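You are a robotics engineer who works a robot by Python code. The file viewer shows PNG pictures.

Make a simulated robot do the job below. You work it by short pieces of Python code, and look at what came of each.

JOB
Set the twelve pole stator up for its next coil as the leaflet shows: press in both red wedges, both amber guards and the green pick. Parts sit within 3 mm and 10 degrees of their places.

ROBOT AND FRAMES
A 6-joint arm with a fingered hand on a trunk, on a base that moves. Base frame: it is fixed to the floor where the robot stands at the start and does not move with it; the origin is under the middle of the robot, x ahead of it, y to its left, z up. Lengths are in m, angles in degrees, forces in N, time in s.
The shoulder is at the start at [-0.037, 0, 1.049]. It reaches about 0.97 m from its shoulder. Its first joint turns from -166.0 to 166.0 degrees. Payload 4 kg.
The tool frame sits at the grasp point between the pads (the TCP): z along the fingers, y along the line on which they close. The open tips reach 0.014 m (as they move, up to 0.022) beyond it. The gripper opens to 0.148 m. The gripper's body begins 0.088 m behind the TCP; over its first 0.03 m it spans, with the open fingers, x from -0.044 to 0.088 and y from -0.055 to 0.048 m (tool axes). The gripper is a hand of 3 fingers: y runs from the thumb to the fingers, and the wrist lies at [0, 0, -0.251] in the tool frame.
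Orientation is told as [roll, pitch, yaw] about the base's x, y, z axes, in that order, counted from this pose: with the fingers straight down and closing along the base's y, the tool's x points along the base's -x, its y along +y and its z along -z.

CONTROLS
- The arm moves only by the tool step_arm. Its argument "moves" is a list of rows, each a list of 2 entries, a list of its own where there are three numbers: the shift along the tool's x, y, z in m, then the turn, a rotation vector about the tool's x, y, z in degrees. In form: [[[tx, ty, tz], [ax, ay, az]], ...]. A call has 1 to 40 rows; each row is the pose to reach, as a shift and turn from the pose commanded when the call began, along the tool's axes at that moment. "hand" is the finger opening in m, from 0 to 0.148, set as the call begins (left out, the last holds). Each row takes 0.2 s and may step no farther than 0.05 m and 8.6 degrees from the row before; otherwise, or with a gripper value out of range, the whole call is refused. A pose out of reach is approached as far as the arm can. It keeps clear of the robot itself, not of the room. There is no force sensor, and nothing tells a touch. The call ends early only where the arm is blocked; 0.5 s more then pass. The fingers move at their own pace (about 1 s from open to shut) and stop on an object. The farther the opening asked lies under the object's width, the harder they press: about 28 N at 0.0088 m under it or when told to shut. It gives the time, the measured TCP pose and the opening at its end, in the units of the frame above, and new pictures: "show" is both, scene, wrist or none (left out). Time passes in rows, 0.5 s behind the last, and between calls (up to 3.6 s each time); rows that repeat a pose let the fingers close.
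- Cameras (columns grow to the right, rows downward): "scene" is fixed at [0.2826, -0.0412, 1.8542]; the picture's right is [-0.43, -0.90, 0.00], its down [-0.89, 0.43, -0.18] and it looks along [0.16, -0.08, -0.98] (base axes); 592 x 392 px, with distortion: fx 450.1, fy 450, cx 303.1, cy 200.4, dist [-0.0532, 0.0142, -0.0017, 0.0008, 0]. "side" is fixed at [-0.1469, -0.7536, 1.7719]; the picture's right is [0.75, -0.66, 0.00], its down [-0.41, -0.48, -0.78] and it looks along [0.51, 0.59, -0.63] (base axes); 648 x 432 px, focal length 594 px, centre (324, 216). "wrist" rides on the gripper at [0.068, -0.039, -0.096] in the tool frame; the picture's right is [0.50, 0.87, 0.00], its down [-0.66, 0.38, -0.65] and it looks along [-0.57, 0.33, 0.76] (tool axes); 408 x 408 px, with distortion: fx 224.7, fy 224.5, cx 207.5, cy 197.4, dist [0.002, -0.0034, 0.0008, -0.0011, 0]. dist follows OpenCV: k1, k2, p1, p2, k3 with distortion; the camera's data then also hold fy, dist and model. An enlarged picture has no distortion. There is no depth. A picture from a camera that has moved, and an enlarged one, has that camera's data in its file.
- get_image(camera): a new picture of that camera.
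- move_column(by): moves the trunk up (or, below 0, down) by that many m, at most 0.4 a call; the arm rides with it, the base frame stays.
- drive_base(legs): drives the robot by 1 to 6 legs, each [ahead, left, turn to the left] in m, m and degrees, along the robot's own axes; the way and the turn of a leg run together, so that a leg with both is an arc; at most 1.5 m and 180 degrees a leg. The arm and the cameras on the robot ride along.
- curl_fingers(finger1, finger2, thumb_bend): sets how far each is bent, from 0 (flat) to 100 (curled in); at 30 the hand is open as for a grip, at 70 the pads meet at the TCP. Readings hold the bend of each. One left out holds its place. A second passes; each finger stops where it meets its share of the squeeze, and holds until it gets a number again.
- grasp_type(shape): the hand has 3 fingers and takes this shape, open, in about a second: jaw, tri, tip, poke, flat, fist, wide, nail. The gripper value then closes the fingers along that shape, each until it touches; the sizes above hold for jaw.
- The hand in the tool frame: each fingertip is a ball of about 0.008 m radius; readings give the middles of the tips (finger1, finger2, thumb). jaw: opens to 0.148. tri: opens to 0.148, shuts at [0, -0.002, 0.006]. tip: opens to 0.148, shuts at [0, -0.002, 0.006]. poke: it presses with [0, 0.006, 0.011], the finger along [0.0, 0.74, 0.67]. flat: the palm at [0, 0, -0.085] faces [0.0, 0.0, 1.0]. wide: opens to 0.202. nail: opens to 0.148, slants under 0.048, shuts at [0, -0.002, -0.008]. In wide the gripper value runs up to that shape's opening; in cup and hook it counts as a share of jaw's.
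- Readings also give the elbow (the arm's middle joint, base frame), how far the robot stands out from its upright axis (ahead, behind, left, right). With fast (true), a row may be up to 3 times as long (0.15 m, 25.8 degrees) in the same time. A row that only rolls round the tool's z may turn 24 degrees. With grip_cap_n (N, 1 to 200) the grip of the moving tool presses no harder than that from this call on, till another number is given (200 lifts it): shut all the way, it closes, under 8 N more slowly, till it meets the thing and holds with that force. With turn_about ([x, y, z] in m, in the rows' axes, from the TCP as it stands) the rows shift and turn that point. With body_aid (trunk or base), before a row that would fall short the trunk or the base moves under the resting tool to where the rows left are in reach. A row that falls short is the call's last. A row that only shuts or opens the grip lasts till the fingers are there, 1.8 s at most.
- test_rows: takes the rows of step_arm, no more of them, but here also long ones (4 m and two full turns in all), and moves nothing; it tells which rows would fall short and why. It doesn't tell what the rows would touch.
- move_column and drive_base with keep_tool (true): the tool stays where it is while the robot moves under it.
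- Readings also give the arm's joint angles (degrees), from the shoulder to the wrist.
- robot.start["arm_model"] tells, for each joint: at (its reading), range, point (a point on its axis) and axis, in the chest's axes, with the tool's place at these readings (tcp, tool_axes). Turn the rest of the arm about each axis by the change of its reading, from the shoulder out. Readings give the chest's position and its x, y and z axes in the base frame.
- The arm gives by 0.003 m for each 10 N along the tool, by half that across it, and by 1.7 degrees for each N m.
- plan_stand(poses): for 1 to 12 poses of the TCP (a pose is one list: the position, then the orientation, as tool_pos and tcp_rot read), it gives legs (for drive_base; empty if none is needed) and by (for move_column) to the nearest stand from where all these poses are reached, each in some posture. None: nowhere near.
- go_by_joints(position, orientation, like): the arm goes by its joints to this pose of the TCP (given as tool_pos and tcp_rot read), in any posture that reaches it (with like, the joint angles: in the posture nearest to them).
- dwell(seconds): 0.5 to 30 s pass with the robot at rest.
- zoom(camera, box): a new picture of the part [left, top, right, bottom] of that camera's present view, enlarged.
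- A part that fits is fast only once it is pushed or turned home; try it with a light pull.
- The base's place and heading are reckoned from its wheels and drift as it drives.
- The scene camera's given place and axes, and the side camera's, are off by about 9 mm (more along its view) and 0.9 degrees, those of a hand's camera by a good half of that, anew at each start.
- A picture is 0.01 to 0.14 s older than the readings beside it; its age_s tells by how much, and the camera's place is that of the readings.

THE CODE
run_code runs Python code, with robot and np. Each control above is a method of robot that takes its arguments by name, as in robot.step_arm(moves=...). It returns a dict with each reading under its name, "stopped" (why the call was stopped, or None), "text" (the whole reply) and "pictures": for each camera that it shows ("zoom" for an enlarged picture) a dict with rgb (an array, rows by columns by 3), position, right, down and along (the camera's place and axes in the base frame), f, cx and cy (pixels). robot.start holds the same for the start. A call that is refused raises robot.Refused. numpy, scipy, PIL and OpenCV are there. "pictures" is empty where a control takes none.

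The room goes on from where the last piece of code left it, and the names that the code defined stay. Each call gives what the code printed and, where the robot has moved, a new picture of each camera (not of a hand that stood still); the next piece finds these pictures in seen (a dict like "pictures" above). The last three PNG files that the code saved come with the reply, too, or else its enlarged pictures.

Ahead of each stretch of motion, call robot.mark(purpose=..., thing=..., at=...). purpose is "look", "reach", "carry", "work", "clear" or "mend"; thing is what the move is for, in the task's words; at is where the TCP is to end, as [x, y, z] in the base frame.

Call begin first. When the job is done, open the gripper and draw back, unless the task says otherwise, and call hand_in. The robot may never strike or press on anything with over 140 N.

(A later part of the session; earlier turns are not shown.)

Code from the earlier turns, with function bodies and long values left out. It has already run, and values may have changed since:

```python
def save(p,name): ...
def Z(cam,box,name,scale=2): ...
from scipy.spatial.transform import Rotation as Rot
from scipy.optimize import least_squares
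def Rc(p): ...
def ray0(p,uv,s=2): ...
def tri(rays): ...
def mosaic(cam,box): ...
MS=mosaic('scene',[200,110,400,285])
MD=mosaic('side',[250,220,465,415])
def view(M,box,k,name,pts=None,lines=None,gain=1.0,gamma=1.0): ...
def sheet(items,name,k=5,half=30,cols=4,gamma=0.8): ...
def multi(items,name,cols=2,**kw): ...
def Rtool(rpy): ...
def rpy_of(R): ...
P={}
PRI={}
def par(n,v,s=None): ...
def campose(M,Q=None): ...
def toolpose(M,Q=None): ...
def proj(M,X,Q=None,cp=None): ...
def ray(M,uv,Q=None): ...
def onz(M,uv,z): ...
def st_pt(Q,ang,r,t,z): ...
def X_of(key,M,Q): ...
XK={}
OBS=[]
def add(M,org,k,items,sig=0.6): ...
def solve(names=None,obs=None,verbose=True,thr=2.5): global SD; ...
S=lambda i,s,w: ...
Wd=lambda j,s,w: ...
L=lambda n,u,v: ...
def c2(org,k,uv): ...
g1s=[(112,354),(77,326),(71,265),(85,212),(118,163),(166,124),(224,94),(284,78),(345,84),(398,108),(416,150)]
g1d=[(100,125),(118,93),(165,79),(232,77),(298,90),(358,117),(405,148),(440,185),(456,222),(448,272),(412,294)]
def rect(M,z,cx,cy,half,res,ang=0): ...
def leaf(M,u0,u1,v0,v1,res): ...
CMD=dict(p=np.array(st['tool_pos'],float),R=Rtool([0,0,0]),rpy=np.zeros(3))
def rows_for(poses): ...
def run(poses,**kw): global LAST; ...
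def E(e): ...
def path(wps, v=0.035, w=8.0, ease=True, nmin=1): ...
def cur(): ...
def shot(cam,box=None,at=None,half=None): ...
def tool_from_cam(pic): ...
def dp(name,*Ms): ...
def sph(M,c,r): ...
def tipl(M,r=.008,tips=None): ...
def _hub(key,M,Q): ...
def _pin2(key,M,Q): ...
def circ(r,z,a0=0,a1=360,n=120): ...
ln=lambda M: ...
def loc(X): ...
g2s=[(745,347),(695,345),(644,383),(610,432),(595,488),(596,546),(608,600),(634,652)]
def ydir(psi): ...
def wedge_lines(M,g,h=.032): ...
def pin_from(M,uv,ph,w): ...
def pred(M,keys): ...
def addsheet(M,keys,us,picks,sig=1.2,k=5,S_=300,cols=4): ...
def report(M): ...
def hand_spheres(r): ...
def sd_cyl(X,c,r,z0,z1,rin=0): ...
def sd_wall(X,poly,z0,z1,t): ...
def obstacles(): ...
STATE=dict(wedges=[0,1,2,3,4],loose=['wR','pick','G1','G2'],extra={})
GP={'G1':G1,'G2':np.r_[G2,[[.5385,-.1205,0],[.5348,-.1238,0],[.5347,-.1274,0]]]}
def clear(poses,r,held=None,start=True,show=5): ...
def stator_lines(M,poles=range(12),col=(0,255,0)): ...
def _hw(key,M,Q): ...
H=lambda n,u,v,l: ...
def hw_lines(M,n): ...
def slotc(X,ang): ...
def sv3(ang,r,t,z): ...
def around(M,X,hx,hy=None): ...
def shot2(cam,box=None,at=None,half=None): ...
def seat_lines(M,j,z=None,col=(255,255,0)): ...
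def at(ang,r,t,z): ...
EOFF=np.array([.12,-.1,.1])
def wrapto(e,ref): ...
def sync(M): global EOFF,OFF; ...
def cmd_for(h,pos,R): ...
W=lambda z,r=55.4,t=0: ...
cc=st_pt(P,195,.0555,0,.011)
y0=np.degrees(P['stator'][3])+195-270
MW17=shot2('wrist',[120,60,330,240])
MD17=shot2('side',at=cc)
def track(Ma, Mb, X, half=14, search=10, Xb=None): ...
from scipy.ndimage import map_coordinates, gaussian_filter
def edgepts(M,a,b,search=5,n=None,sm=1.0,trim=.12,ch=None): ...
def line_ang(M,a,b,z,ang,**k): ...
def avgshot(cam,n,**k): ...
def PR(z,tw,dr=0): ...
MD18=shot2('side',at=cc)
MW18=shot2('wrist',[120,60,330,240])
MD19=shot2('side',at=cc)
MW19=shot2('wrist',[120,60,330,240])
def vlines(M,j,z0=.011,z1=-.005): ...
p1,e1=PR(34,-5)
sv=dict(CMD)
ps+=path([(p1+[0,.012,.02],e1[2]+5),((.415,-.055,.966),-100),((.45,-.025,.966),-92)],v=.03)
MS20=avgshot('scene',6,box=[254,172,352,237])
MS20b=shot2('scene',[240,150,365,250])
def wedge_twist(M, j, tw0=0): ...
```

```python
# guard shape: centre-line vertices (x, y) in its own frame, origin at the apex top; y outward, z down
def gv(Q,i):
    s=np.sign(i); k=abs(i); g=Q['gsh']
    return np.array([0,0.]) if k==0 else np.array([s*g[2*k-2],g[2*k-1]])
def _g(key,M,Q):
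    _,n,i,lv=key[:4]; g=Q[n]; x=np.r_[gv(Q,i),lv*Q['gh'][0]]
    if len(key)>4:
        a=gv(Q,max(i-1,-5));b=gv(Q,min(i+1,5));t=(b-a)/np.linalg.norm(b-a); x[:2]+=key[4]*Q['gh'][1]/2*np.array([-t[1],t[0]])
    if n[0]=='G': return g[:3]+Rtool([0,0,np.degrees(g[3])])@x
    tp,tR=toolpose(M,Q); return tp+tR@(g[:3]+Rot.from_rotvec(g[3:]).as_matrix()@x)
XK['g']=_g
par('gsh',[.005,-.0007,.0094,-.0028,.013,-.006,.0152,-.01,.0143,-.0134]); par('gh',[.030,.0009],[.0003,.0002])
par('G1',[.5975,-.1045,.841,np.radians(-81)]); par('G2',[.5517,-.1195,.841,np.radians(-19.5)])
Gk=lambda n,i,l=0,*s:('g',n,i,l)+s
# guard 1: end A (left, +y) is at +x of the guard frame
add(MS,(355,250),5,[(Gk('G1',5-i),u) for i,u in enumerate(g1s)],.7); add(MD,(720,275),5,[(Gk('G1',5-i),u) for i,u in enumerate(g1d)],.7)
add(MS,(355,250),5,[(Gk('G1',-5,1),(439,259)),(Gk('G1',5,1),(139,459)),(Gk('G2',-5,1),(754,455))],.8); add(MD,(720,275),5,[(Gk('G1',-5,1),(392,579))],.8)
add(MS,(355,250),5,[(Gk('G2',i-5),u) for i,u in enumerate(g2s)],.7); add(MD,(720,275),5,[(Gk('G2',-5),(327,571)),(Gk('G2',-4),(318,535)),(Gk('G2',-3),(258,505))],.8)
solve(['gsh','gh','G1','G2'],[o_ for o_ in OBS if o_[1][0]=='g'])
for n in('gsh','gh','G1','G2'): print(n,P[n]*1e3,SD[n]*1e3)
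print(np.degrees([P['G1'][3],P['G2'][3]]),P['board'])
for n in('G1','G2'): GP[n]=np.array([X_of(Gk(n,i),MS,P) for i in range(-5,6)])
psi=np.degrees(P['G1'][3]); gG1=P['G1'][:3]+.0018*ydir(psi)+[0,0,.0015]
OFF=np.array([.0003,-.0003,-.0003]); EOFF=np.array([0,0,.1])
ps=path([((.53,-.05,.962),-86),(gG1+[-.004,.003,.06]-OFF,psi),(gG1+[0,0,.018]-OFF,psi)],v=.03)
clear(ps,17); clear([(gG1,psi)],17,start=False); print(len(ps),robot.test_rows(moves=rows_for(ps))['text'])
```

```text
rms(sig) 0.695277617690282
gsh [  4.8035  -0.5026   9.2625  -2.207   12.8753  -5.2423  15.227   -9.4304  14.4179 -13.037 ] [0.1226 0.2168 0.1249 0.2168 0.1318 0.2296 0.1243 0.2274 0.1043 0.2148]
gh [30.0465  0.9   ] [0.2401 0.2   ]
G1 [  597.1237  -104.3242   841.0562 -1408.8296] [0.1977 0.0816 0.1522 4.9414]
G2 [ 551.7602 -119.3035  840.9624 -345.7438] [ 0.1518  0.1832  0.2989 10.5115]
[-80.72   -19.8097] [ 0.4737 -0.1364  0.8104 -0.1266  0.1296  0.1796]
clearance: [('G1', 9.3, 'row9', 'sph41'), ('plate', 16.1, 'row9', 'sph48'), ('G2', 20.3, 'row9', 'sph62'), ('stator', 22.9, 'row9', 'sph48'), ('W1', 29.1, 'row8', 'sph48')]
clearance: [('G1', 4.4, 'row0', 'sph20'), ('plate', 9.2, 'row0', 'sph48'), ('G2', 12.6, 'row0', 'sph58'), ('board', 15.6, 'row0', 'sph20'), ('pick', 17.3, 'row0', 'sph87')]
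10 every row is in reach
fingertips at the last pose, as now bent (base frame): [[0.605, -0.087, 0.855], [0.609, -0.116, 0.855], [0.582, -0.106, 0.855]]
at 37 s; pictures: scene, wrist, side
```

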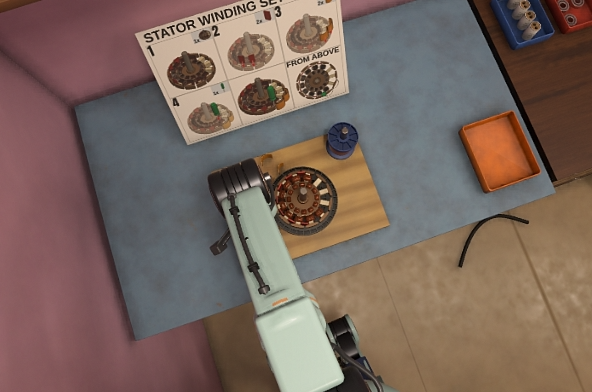

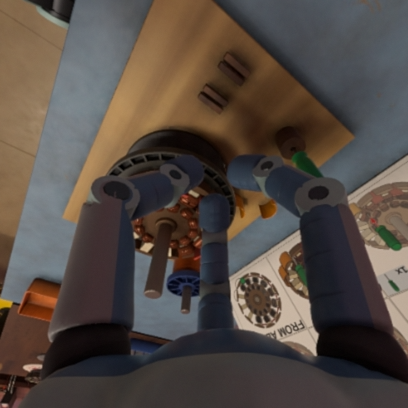

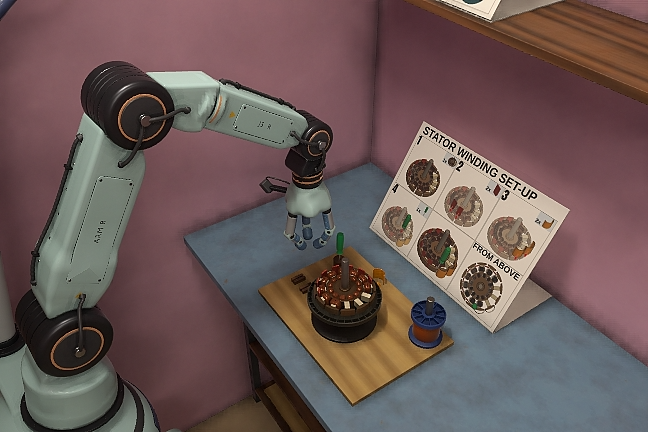

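```python
robot.mark(purpose='reach',thing='first amber guard',at=gG1.round(4).tolist())
r=run(ps)
def g_lines(M,n,col=(0,255,0)):
    out=[(proj(M,np.array([X_of(Gk(n,i,l),M,P) for i in range(-5,6)])),col) for l in(0,1)]
    return out+[(proj(M,np.array([X_of(Gk(n,i,l),M,P) for l in(0,1)])),col) for i in(-5,5)]
MW21=shot2('wrist',[20,40,340,300]); MD21=shot2('side',at=gG1)
view(MW21,[0,0,1920,1560],.65,'a.png',lines=tipl(MW21)+g_lines(MW21,'G1')+g_lines(MW21,'G2')+stator_lines(MW21,[0,1,2,3]),gamma=.7)
multi([(MW21,around(MW21,gG1+[0,0,-.012],200,200),2.4),(MD21,around(MD21,gG1+[0,0,.0],80,100),4.8,dict(lines=tipl(MD21)+g_lines(MD21,'G1')))],'b.png',gamma=.7)
```

```text
t 39.1 stopped None pos [0.5984, -0.1026, 0.8595] err mm [-0.2002  1.1339 -1.3562] rot [-0.1, -0.1, -80.7] w 0.0176
   tips [[0.0154, 0.0092, 0.006], [-0.0143, 0.0073, 0.0062], [0.0003, -0.0168, 0.006]] q [9.4, 43.0, 0.0, 65.4, 1.8, 61.5, -19.4] bend [65.0, 65.0, 65.0]
at 39 s; pictures: scene, wrist, side, a.png, b.png
```

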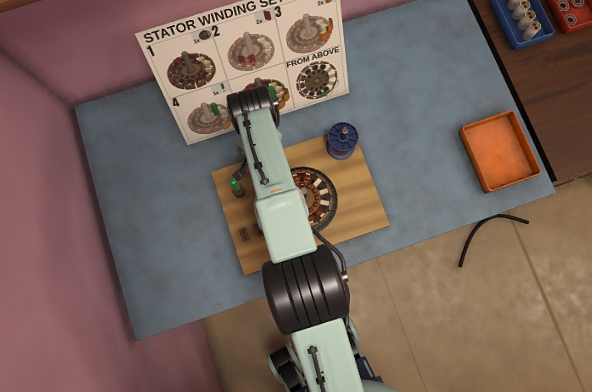

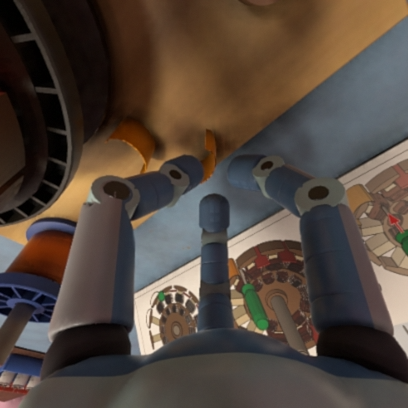

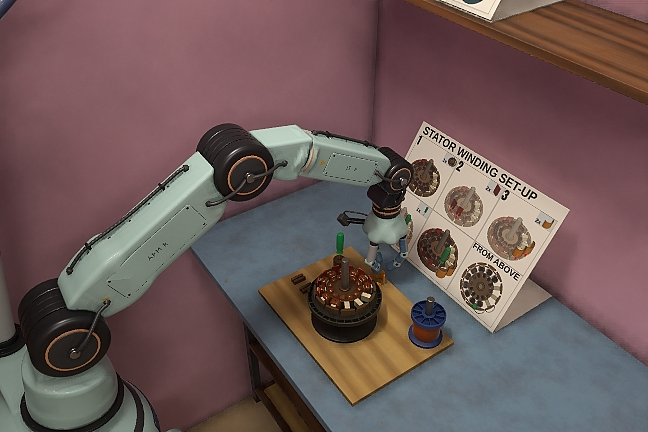

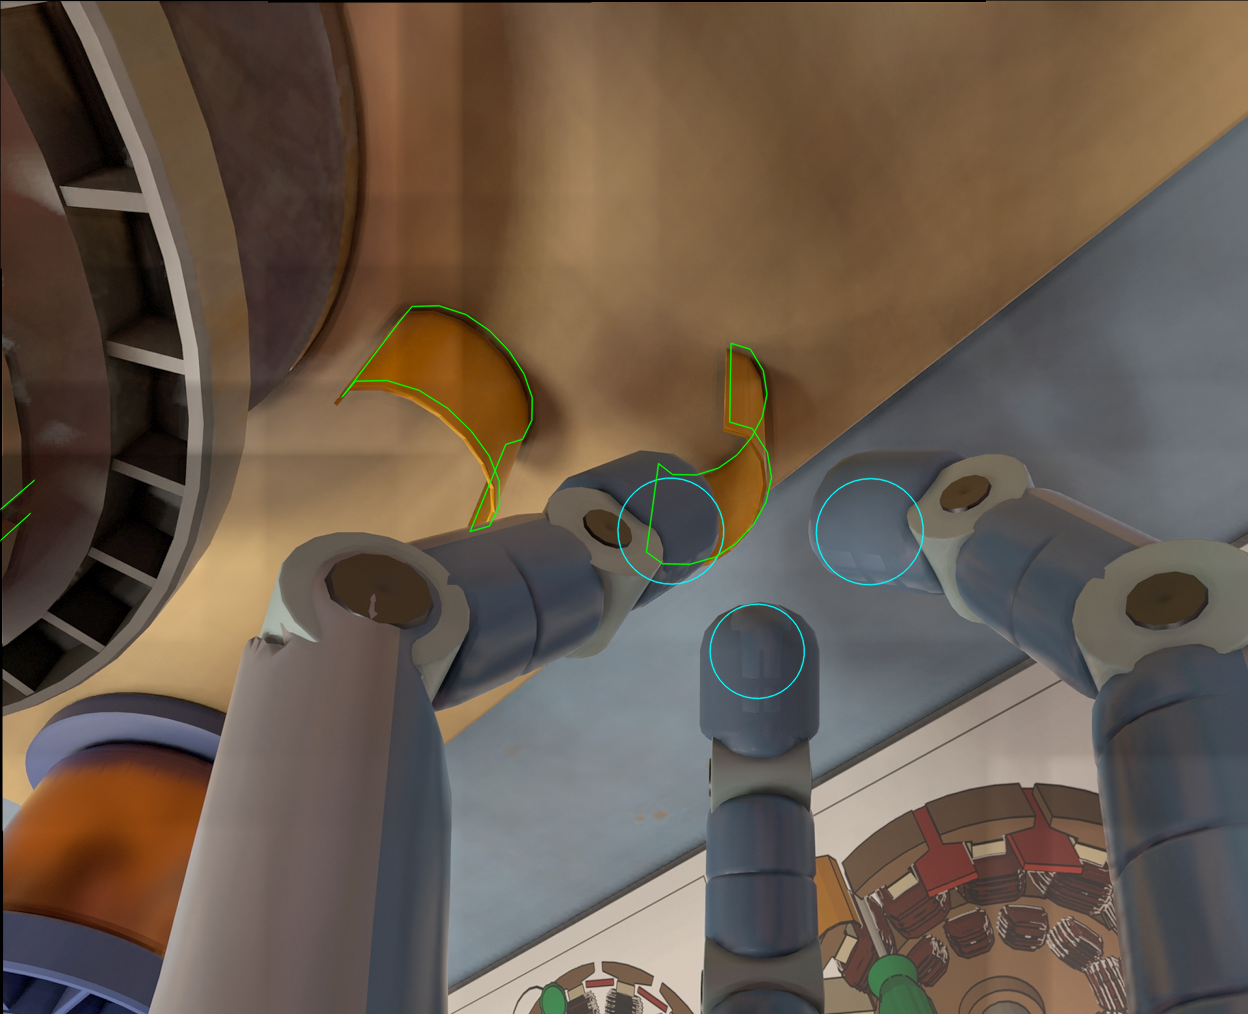

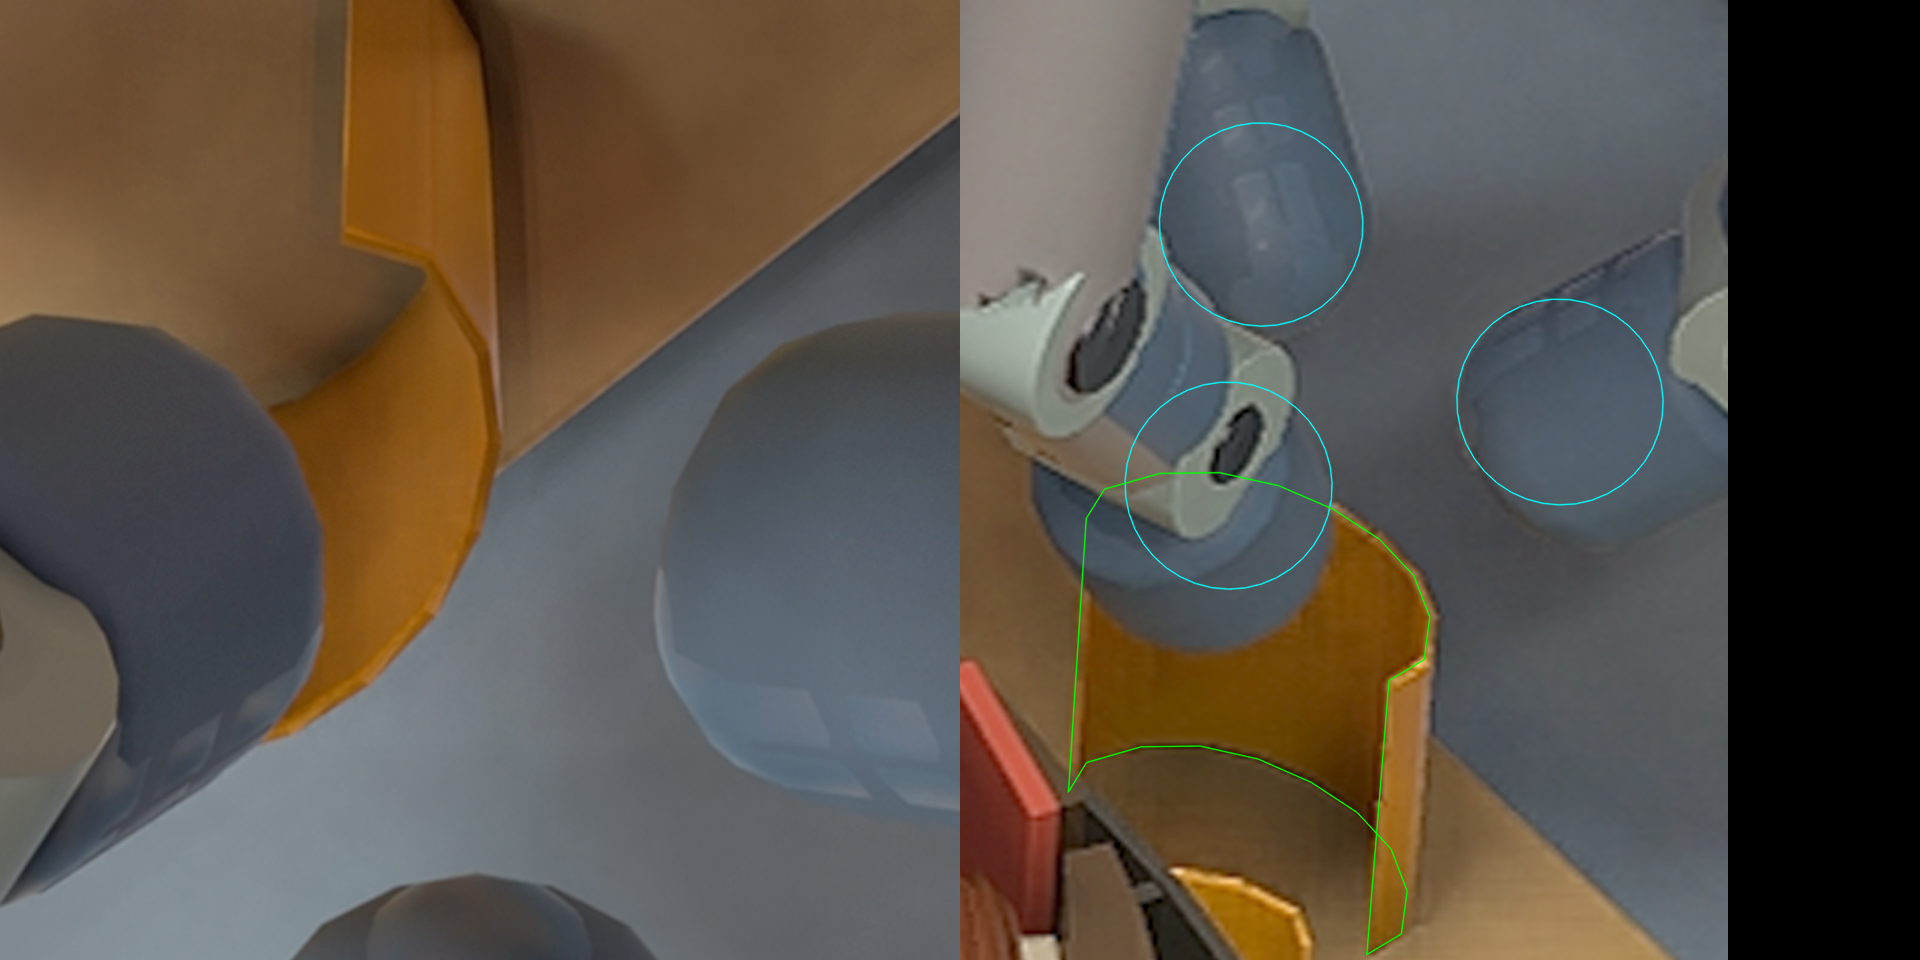

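```python
b21=around(MW21,gG1+[0,0,-.012],200,200)
multi([(MW21,[490,440,850,840],2.6),(MW21,[1040,500,1240,900],2.6)],'b.png',gamma=.7)
```

```text
at 39 s; pictures: b.png
```

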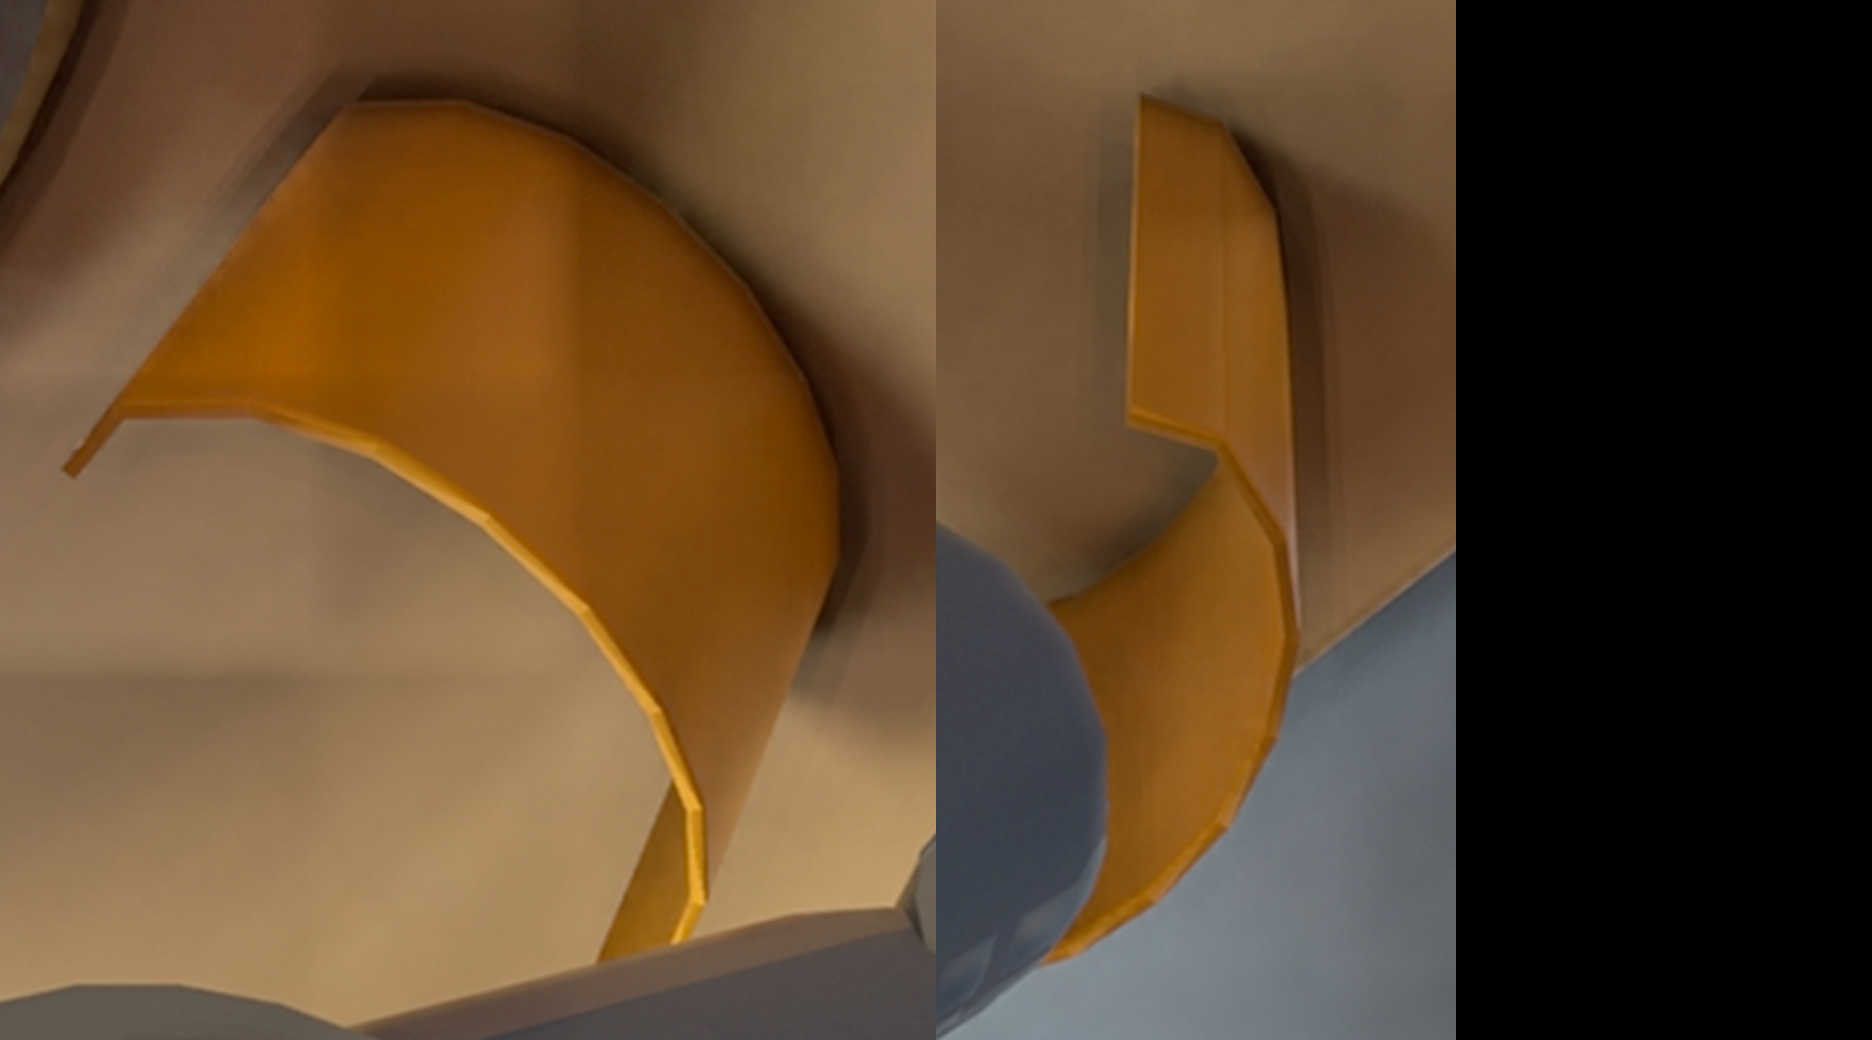

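```python
dp('dp21',MW21,MD21); PRI['gh']=(np.array([.030,.0006]),np.array([.0003,.0001]))
add(MW21,(490,440),2.6,[(Gk('G2',5),(67,474)),(Gk('G2',4),(118,410)),(Gk('G2',3),(252,408)),(Gk('G2',2),(377,450)),(Gk('G2',1),(487,519)),(Gk('G2',0),(585,610)),(Gk('G2',-1),(655,712)),(Gk('G2',-2),(694,810)),(Gk('G2',-3),(697,902)),
  (Gk('G2',4,1,1),(352,99)),(Gk('G2',3,1,1),(465,101)),(Gk('G2',2,1,1),(574,137)),(Gk('G2',-1,1,1),(808,378)),(Gk('G2',-2,1,1),(838,470)),(Gk('G2',-3,1,1),(837,563))],1.0)
add(MW21,(1040-360,500),2.6,[(Gk('G1',5),(1128,416)),(Gk('G1',4),(1221,447)),(Gk('G1',3),(1279,543)),(Gk('G1',2),(1291,638)),(Gk('G1',1),(1271,737)),(Gk('G1',0),(1223,826)),(Gk('G1',-1),(1154,901)),(Gk('G1',5,1,1),(1143,93)),(Gk('G1',4,1,1),(1226,120)),(Gk('G1',3,1,1),(1276,207))],1.0)
solve(['gsh','gh','G1','G2','dp21'],[o_ for o_ in OBS if o_[1][0]=='g'])
for n in('gsh','gh','G1','G2','dp21'): print(n,P[n]*1e3,SD[n]*1e3)
tp,tR=report(MW21); sync(MW21); print('apex in tool',tR.T@(P['G1'][:3]-tp),np.degrees([P['G1'][3],P['G2'][3]]))
for n in('G1','G2'): GP[n]=np.array([X_of(Gk(n,i),MS,P) for i in range(-5,6)])
```

```text
rms(sig) 0.6800105719677069
  big side ('g', 'G1', 3, 0) [ 2.0691 -0.2322]
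gsh [  4.8475  -0.5795   9.1659  -2.2639  12.7774  -5.1734  15.2456  -9.3592  14.4396 -13.0646] [0.0481 0.0897 0.0507 0.0933 0.0547 0.0938 0.0656 0.1031 0.0657 0.1042]
gh [30.0808  0.6089] [0.1392 0.0785]
G1 [  597.1577  -104.3373   841.0276 -1413.6489] [0.118  0.0693 0.1357 3.6879]
G2 [ 551.7466 -119.3185  841.1216 -349.5752] [0.1124 0.1057 0.2134 3.3741]
dp21 [ 0.2534  1.2971 -0.875  -1.1199  2.6357  0.1062] [0.1348 0.2216 0.3654 1.8651 1.391  1.7493]
true [ 0.5992 -0.1027  0.8597] [ -0.1595  -0.0387 -80.6139]  true-cmd mm [ 0.5534  0.9971 -1.175 ] true-read [ 0.2534  1.2971 -0.875 ] true-cam [ 0.3766 -0.0678 -0.2028] [ -0.0679  -0.1089 -80.7613]
apex in tool [-0.0012 -0.0022  0.0187] [-80.9961 -20.0292]
at 39 s; pictures: none, as the robot has not moved
```

```python
psi=np.degrees(P['G1'][3]); gG1=P['G1'][:3]+.002*ydir(psi)+[0,0,.0015]
e=np.array([0,0,psi])-EOFF*[0,0,1]
r=run([(gG1+[0,0,.012]-OFF,e),(gG1+[0,0,.005]-OFF,e),(gG1-OFF,e)])
r=run([(CMD['p'],CMD['rpy'])],hand=0.0,grip_cap_n=10)
MW22=shot2('wrist',[130,80,290,230]); MD22=shot2('side',at=gG1)
multi([(MW22,around(MW22,gG1+[0,0,-.012],220,240),2,dict(lines=g_lines(MW22,'G1'))),(MD22,around(MD22,gG1+[0,0,-.008],80,100),4.8,dict(lines=g_lines(MD22,'G1')))],'b.png',gamma=.7)
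```

```text
t 40.1 stopped None pos [0.5986, -0.1045, 0.8412] err mm [ 0.0204  0.5213 -2.5027] rot [-0.1, -0.1, -81.2] w 0.0176
   tips [[0.0154, 0.0092, 0.006], [-0.0143, 0.0073, 0.0062], [0.0003, -0.0168, 0.006]] q [9.5, 44.5, 0.0, 65.5, 1.8, 59.9, -19.1] bend [65.0, 65.0, 65.0]
t 41.5 stopped None pos [0.5987, -0.1044, 0.8414] err mm [ 0.1204  0.6213 -2.3027] rot [-0.1, -0.1, -81.2] w 0.0005
   tips [[0.0056, 0.0038, 0.0049], [-0.0054, 0.0044, 0.005], [0.0002, -0.0072, 0.0053]] q [9.5, 44.5, 0.0, 65.5, 1.8, 59.8, -19.1] bend [70.0, 71.0, 70.0]
at 42 s; pictures: scene, wrist, side, b.png
```

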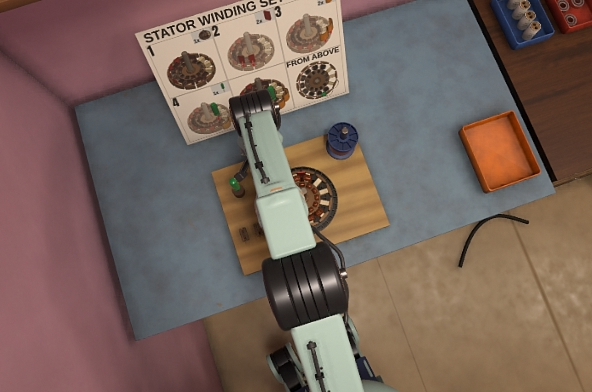

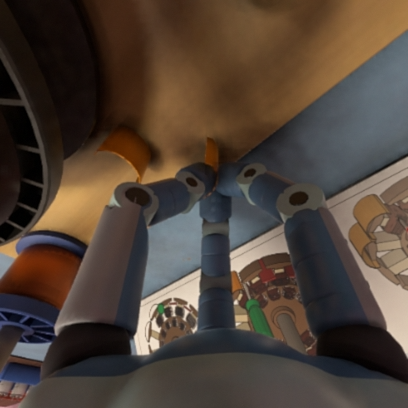

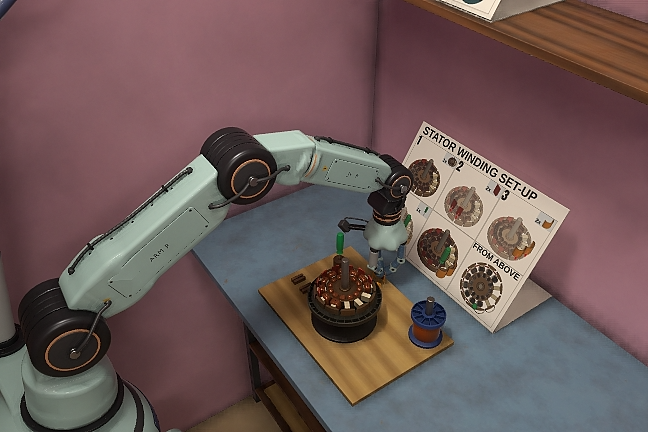

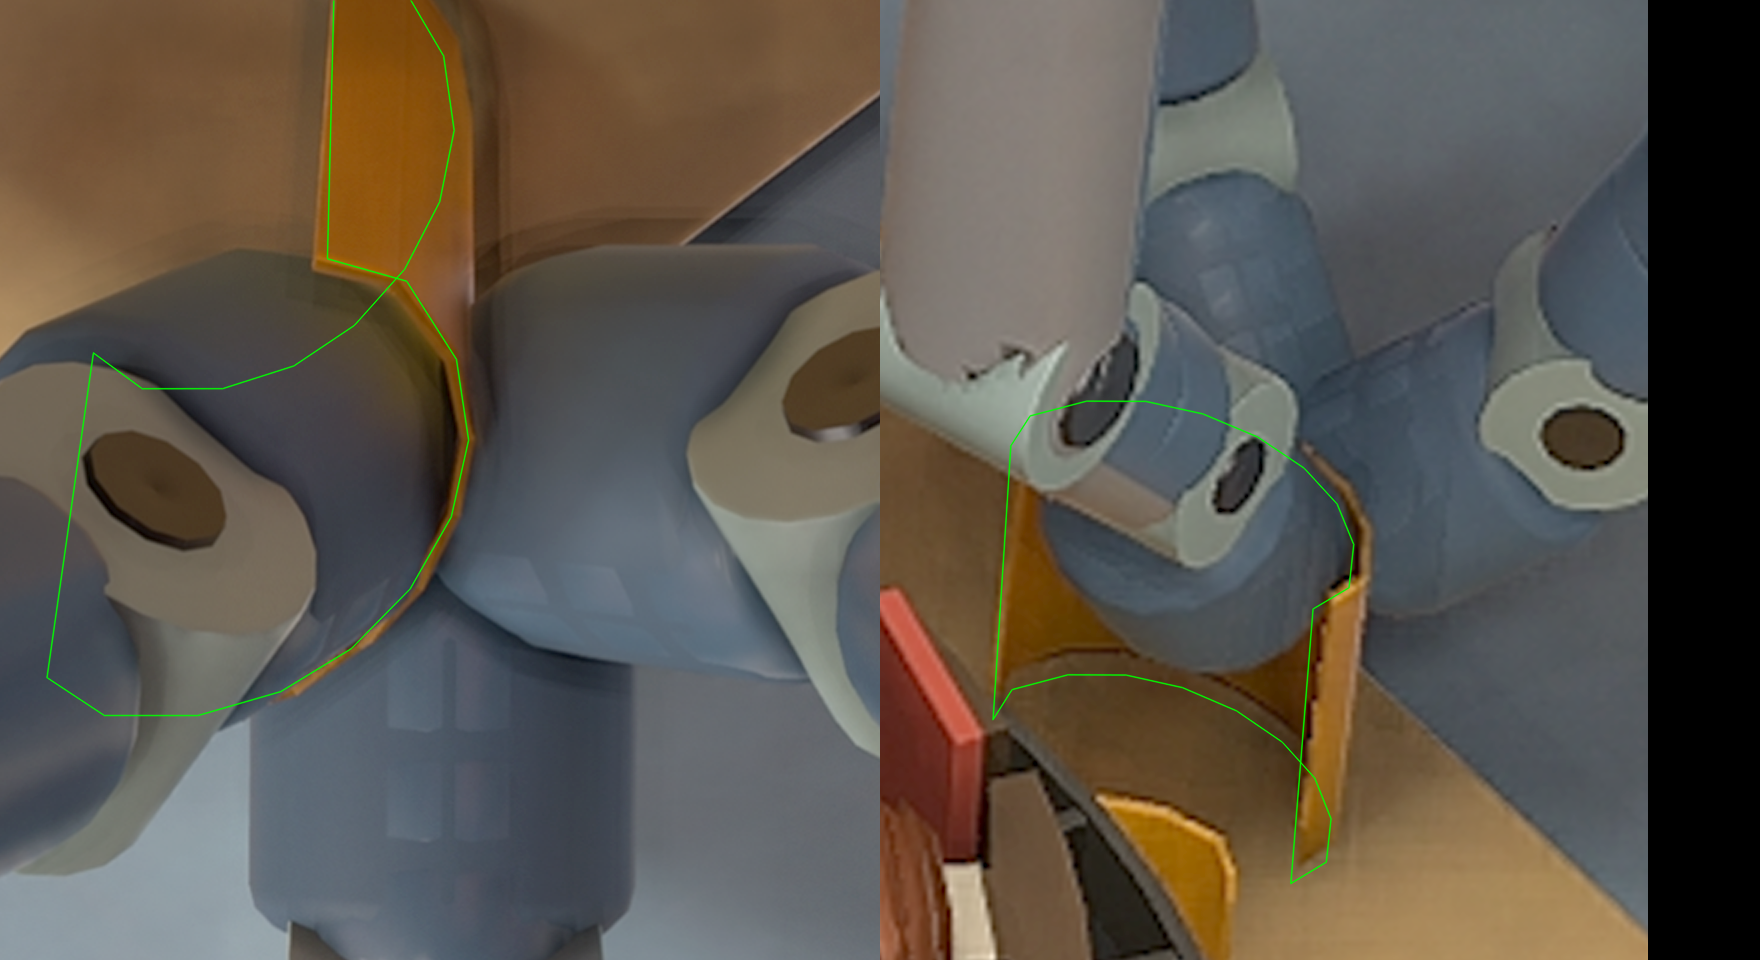

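```python
STATE['loose']=['pick','G2']
heldG=np.array([[gv(P,i)[0],gv(P,i)[1]-.002,z,.001] for i in range(-5,6) for z in(.01,.02,.029)])
th0=np.degrees(P['stator'][3]); psi8=th0+240-90-360; print(psi8)
OFF=np.array([.0004,-.0003,-.0003])
hov=at(240,73.5,0,43); p0=CMD['p'].copy(); e0=CMD['rpy'].copy()
ps=path([(p0+[0,0,.02],e0),(p0+[0,0,.075],e0[2]-6),((.575,-.15,.958),-115),((.50,-.205,.965),-165),((.42,-.205,.962),-215),(hov+[.002,-.004,.008],psi8+4),(hov,psi8)],v=.03,w=8.4)
print(len(ps)); clear(ps,9,heldG,show=8); print(robot.test_rows(moves=rows_for(ps))['text'])
```

```text
-247.25512717721634
24
clearance: [('board', 5.7, 'row0', 'sph91'), ('shaft', 8.5, 'row23', 'sph48'), ('coils', 9.9, 'row23', 'sph121'), ('plate', 12.4, 'row0', 'sph48'), ('stator', 13.3, 'row23', 'sph91'), ('G2', 18.1, 'row0', 'sph57'), ('pick', 20.8, 'row0', 'sph87'), ('W6', 22.3, 'row23', 'sph91')]
every row is in reach
fingertips at the last pose, as now bent (base frame): [[0.384, -0.168, 0.94], [0.38, -0.158, 0.94], [0.392, -0.159, 0.939]]
at 42 s; pictures: scene, wrist, side
```

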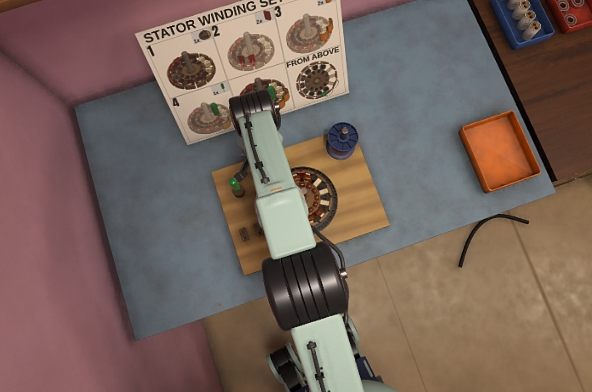

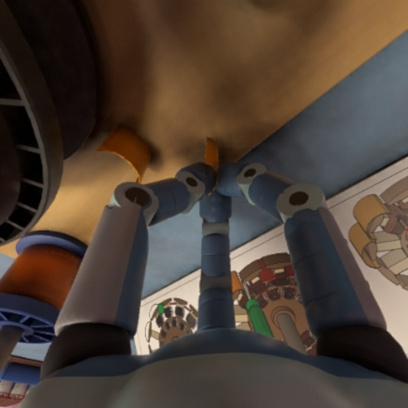

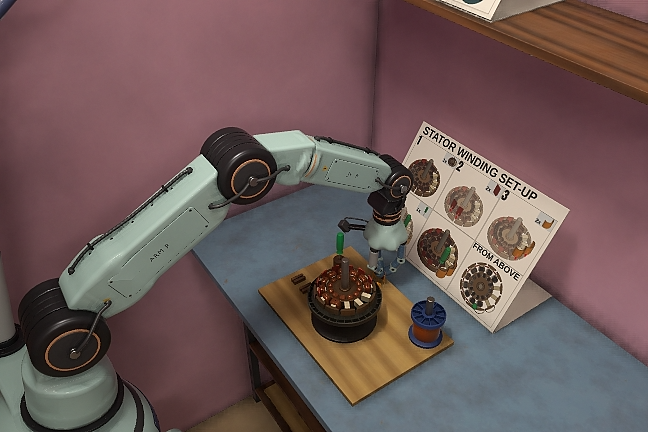

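```python
ps=path([(p0+[0,0,.02],e0),(p0+[0,0,.075],e0[2]-6),((.578,-.152,.958),-115),((.505,-.214,.965),-165),((.42,-.214,.962),-215),(hov+[.0,-.005,.008],psi8+4),(hov,psi8)],v=.03,w=8.4)
clear(ps[:-2],9,heldG,show=3)
robot.mark(purpose='carry',thing='first amber guard',at=st_pt(P,240,.0735,0,.018).round(4).tolist())
r=run(ps)
EOFF=np.array([0,0,.1])
MW23=shot2('wrist',[40,30,330,260]); MD23=shot2('side',at=CMD['p']+[0,0,-.02])
par('hG1',[0,-.002,0,0,0,0],[.002,.002,.002,.1,.1,.1])
view(MW23,[0,0,1740,1380],.72,'a.png',lines=stator_lines(MW23,[7,8,9,10,11])+g_lines(MW23,'hG1',(0,255,255)),gamma=.7)
view(MD23,around(MD23,CMD['p']+[0,0,-.025],110,110),5,'b.png',lines=stator_lines(MD23,[7,8,9]),gamma=.6)
```

```text
clearance: [('board', 5.7, 'row0', 'sph91'), ('plate', 12.4, 'row0', 'sph48'), ('shaft', 17.1, 'row21', 'sph48')]
t 46.7 stopped None pos [0.3863, -0.1599, 0.9449] err mm [ 0.5673  1.9166 -0.5795] rot [0.3, -0.3, 112.7] w 0.0005
   tips [[0.0056, 0.0038, 0.0049], [-0.0054, 0.0044, 0.005], [0.0007, -0.0069, 0.0051]] q [22.4, 10.5, 0.0, 109.6, 5.1, 50.9, 131.9] bend [70.0, 71.0, 70.0]
at 47 s; pictures: scene, wrist, side, a.png, b.png
```

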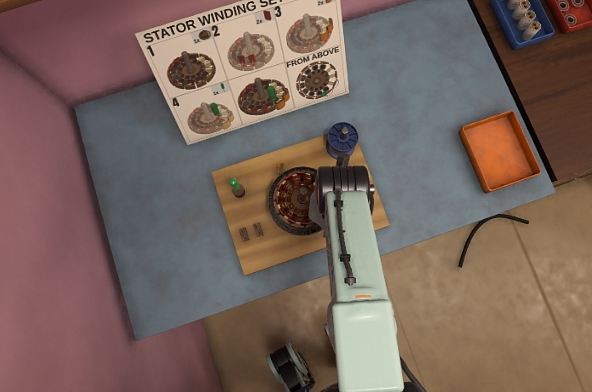

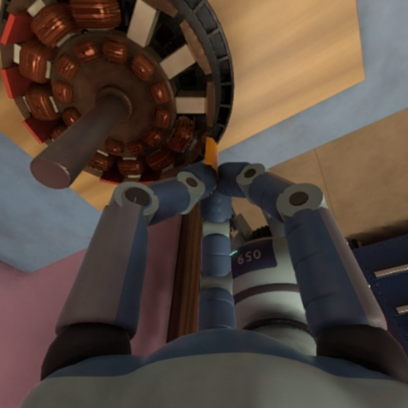

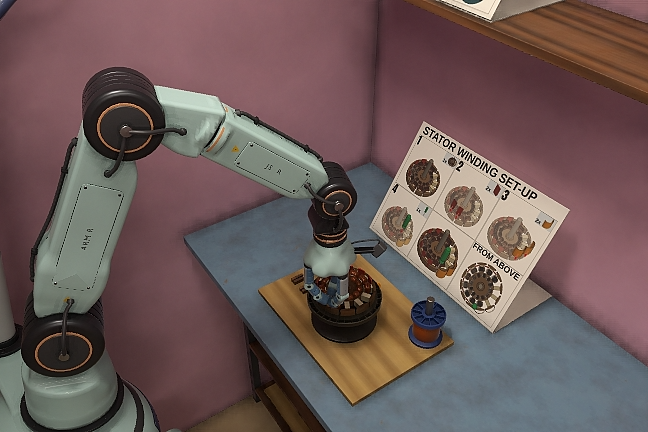

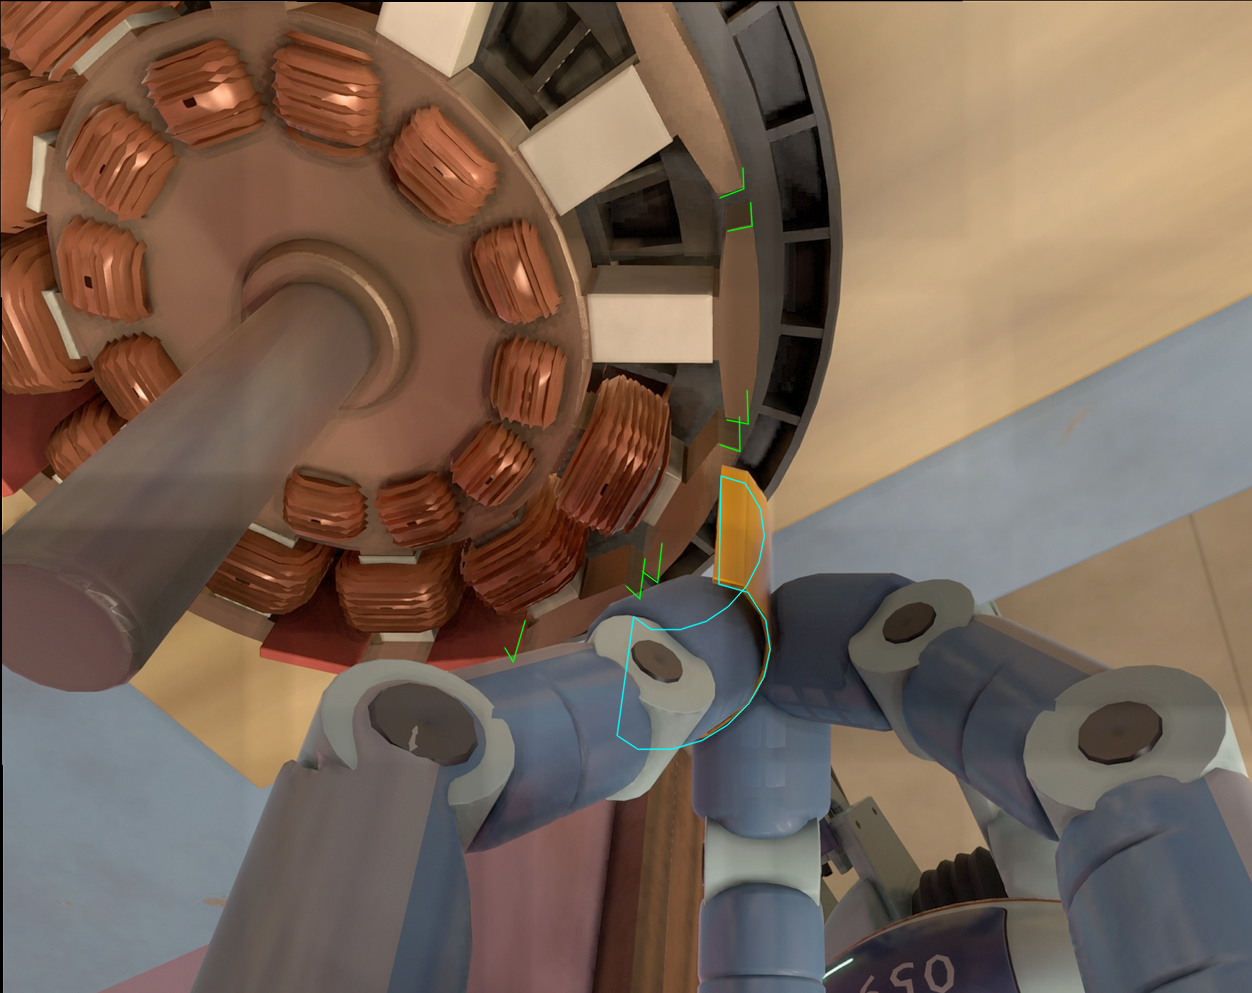

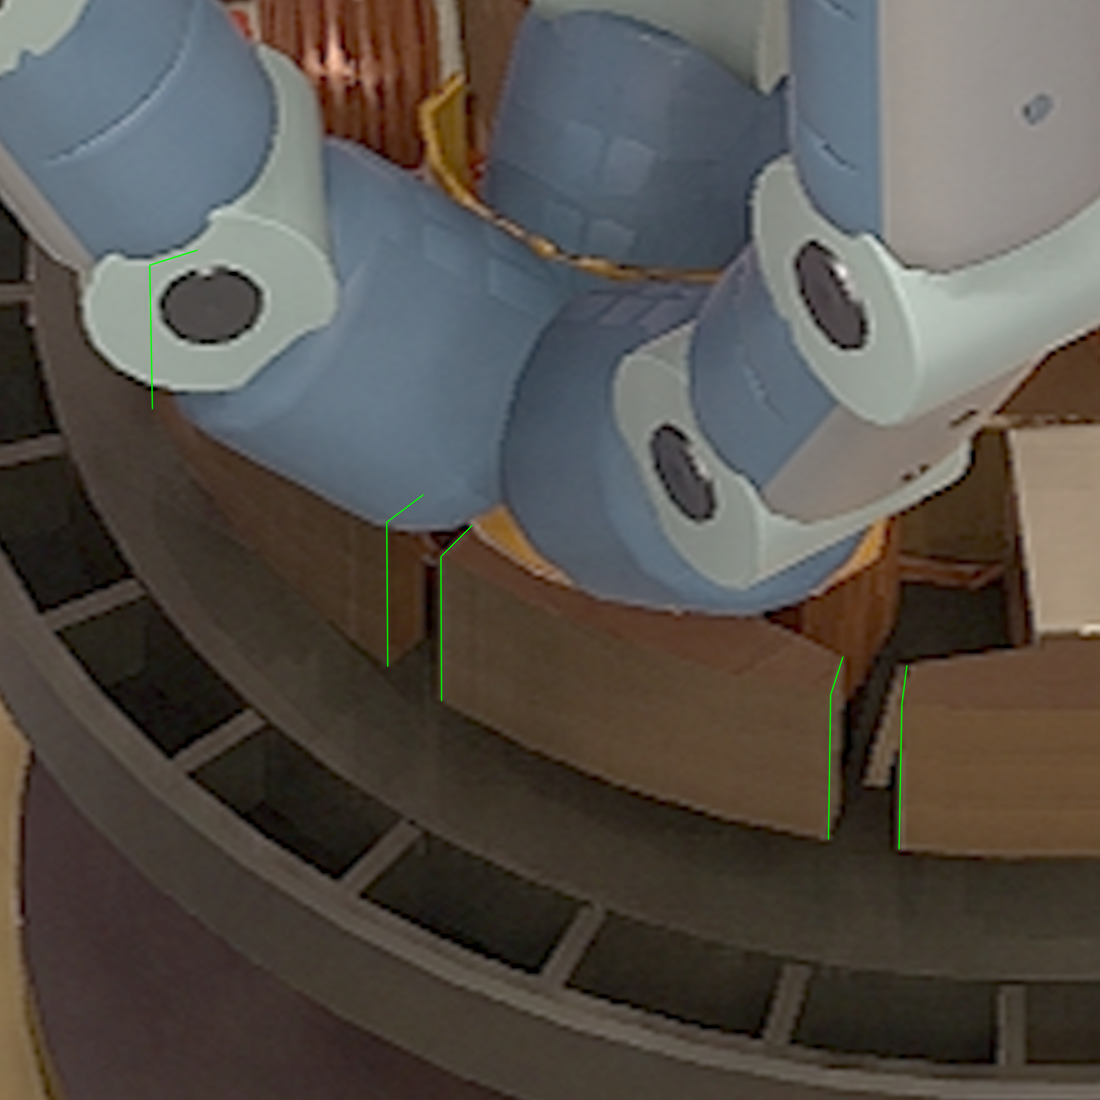

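```python
def nbox(M,x0,y0,x1,y1): return [M['cx']+x0,M['cy']+y0,M['cx']+x1,M['cy']+y1]
GB=(-70,-390,110,70)
multi([(MW22,nbox(MW22,*GB),2.8),(MW23,nbox(MW23,*GB),2.8)],'a.png',gamma=.6)
k23=[S(8,1,'i'),S(8,1,'o'),S(9,-1,'i'),S(9,-1,'o'),S(9,1,'i'),S(9,1,'o'),S(10,-1,'i'),S(10,-1,'o'),S(8,-1,'i'),S(8,-1,'o'),Wd(5,-1,'o'),Wd(5,-1,'i')]
u23=pred(MW23,k23); sheet([(MW23,u) for u in u23],'b.png',k=5,half=30,gamma=.6)
b22d=around(MD22,gG1+[0,0,-.016],50,60); b23d=around(MD23,CMD['p']+[0,0,-.015],60,60)
multi([(MD22,b22d,8),(MD23,b23d,8)],'c.png',gamma=.6)
```

```text
at 47 s; pictures: a.png, b.png, c.png
```

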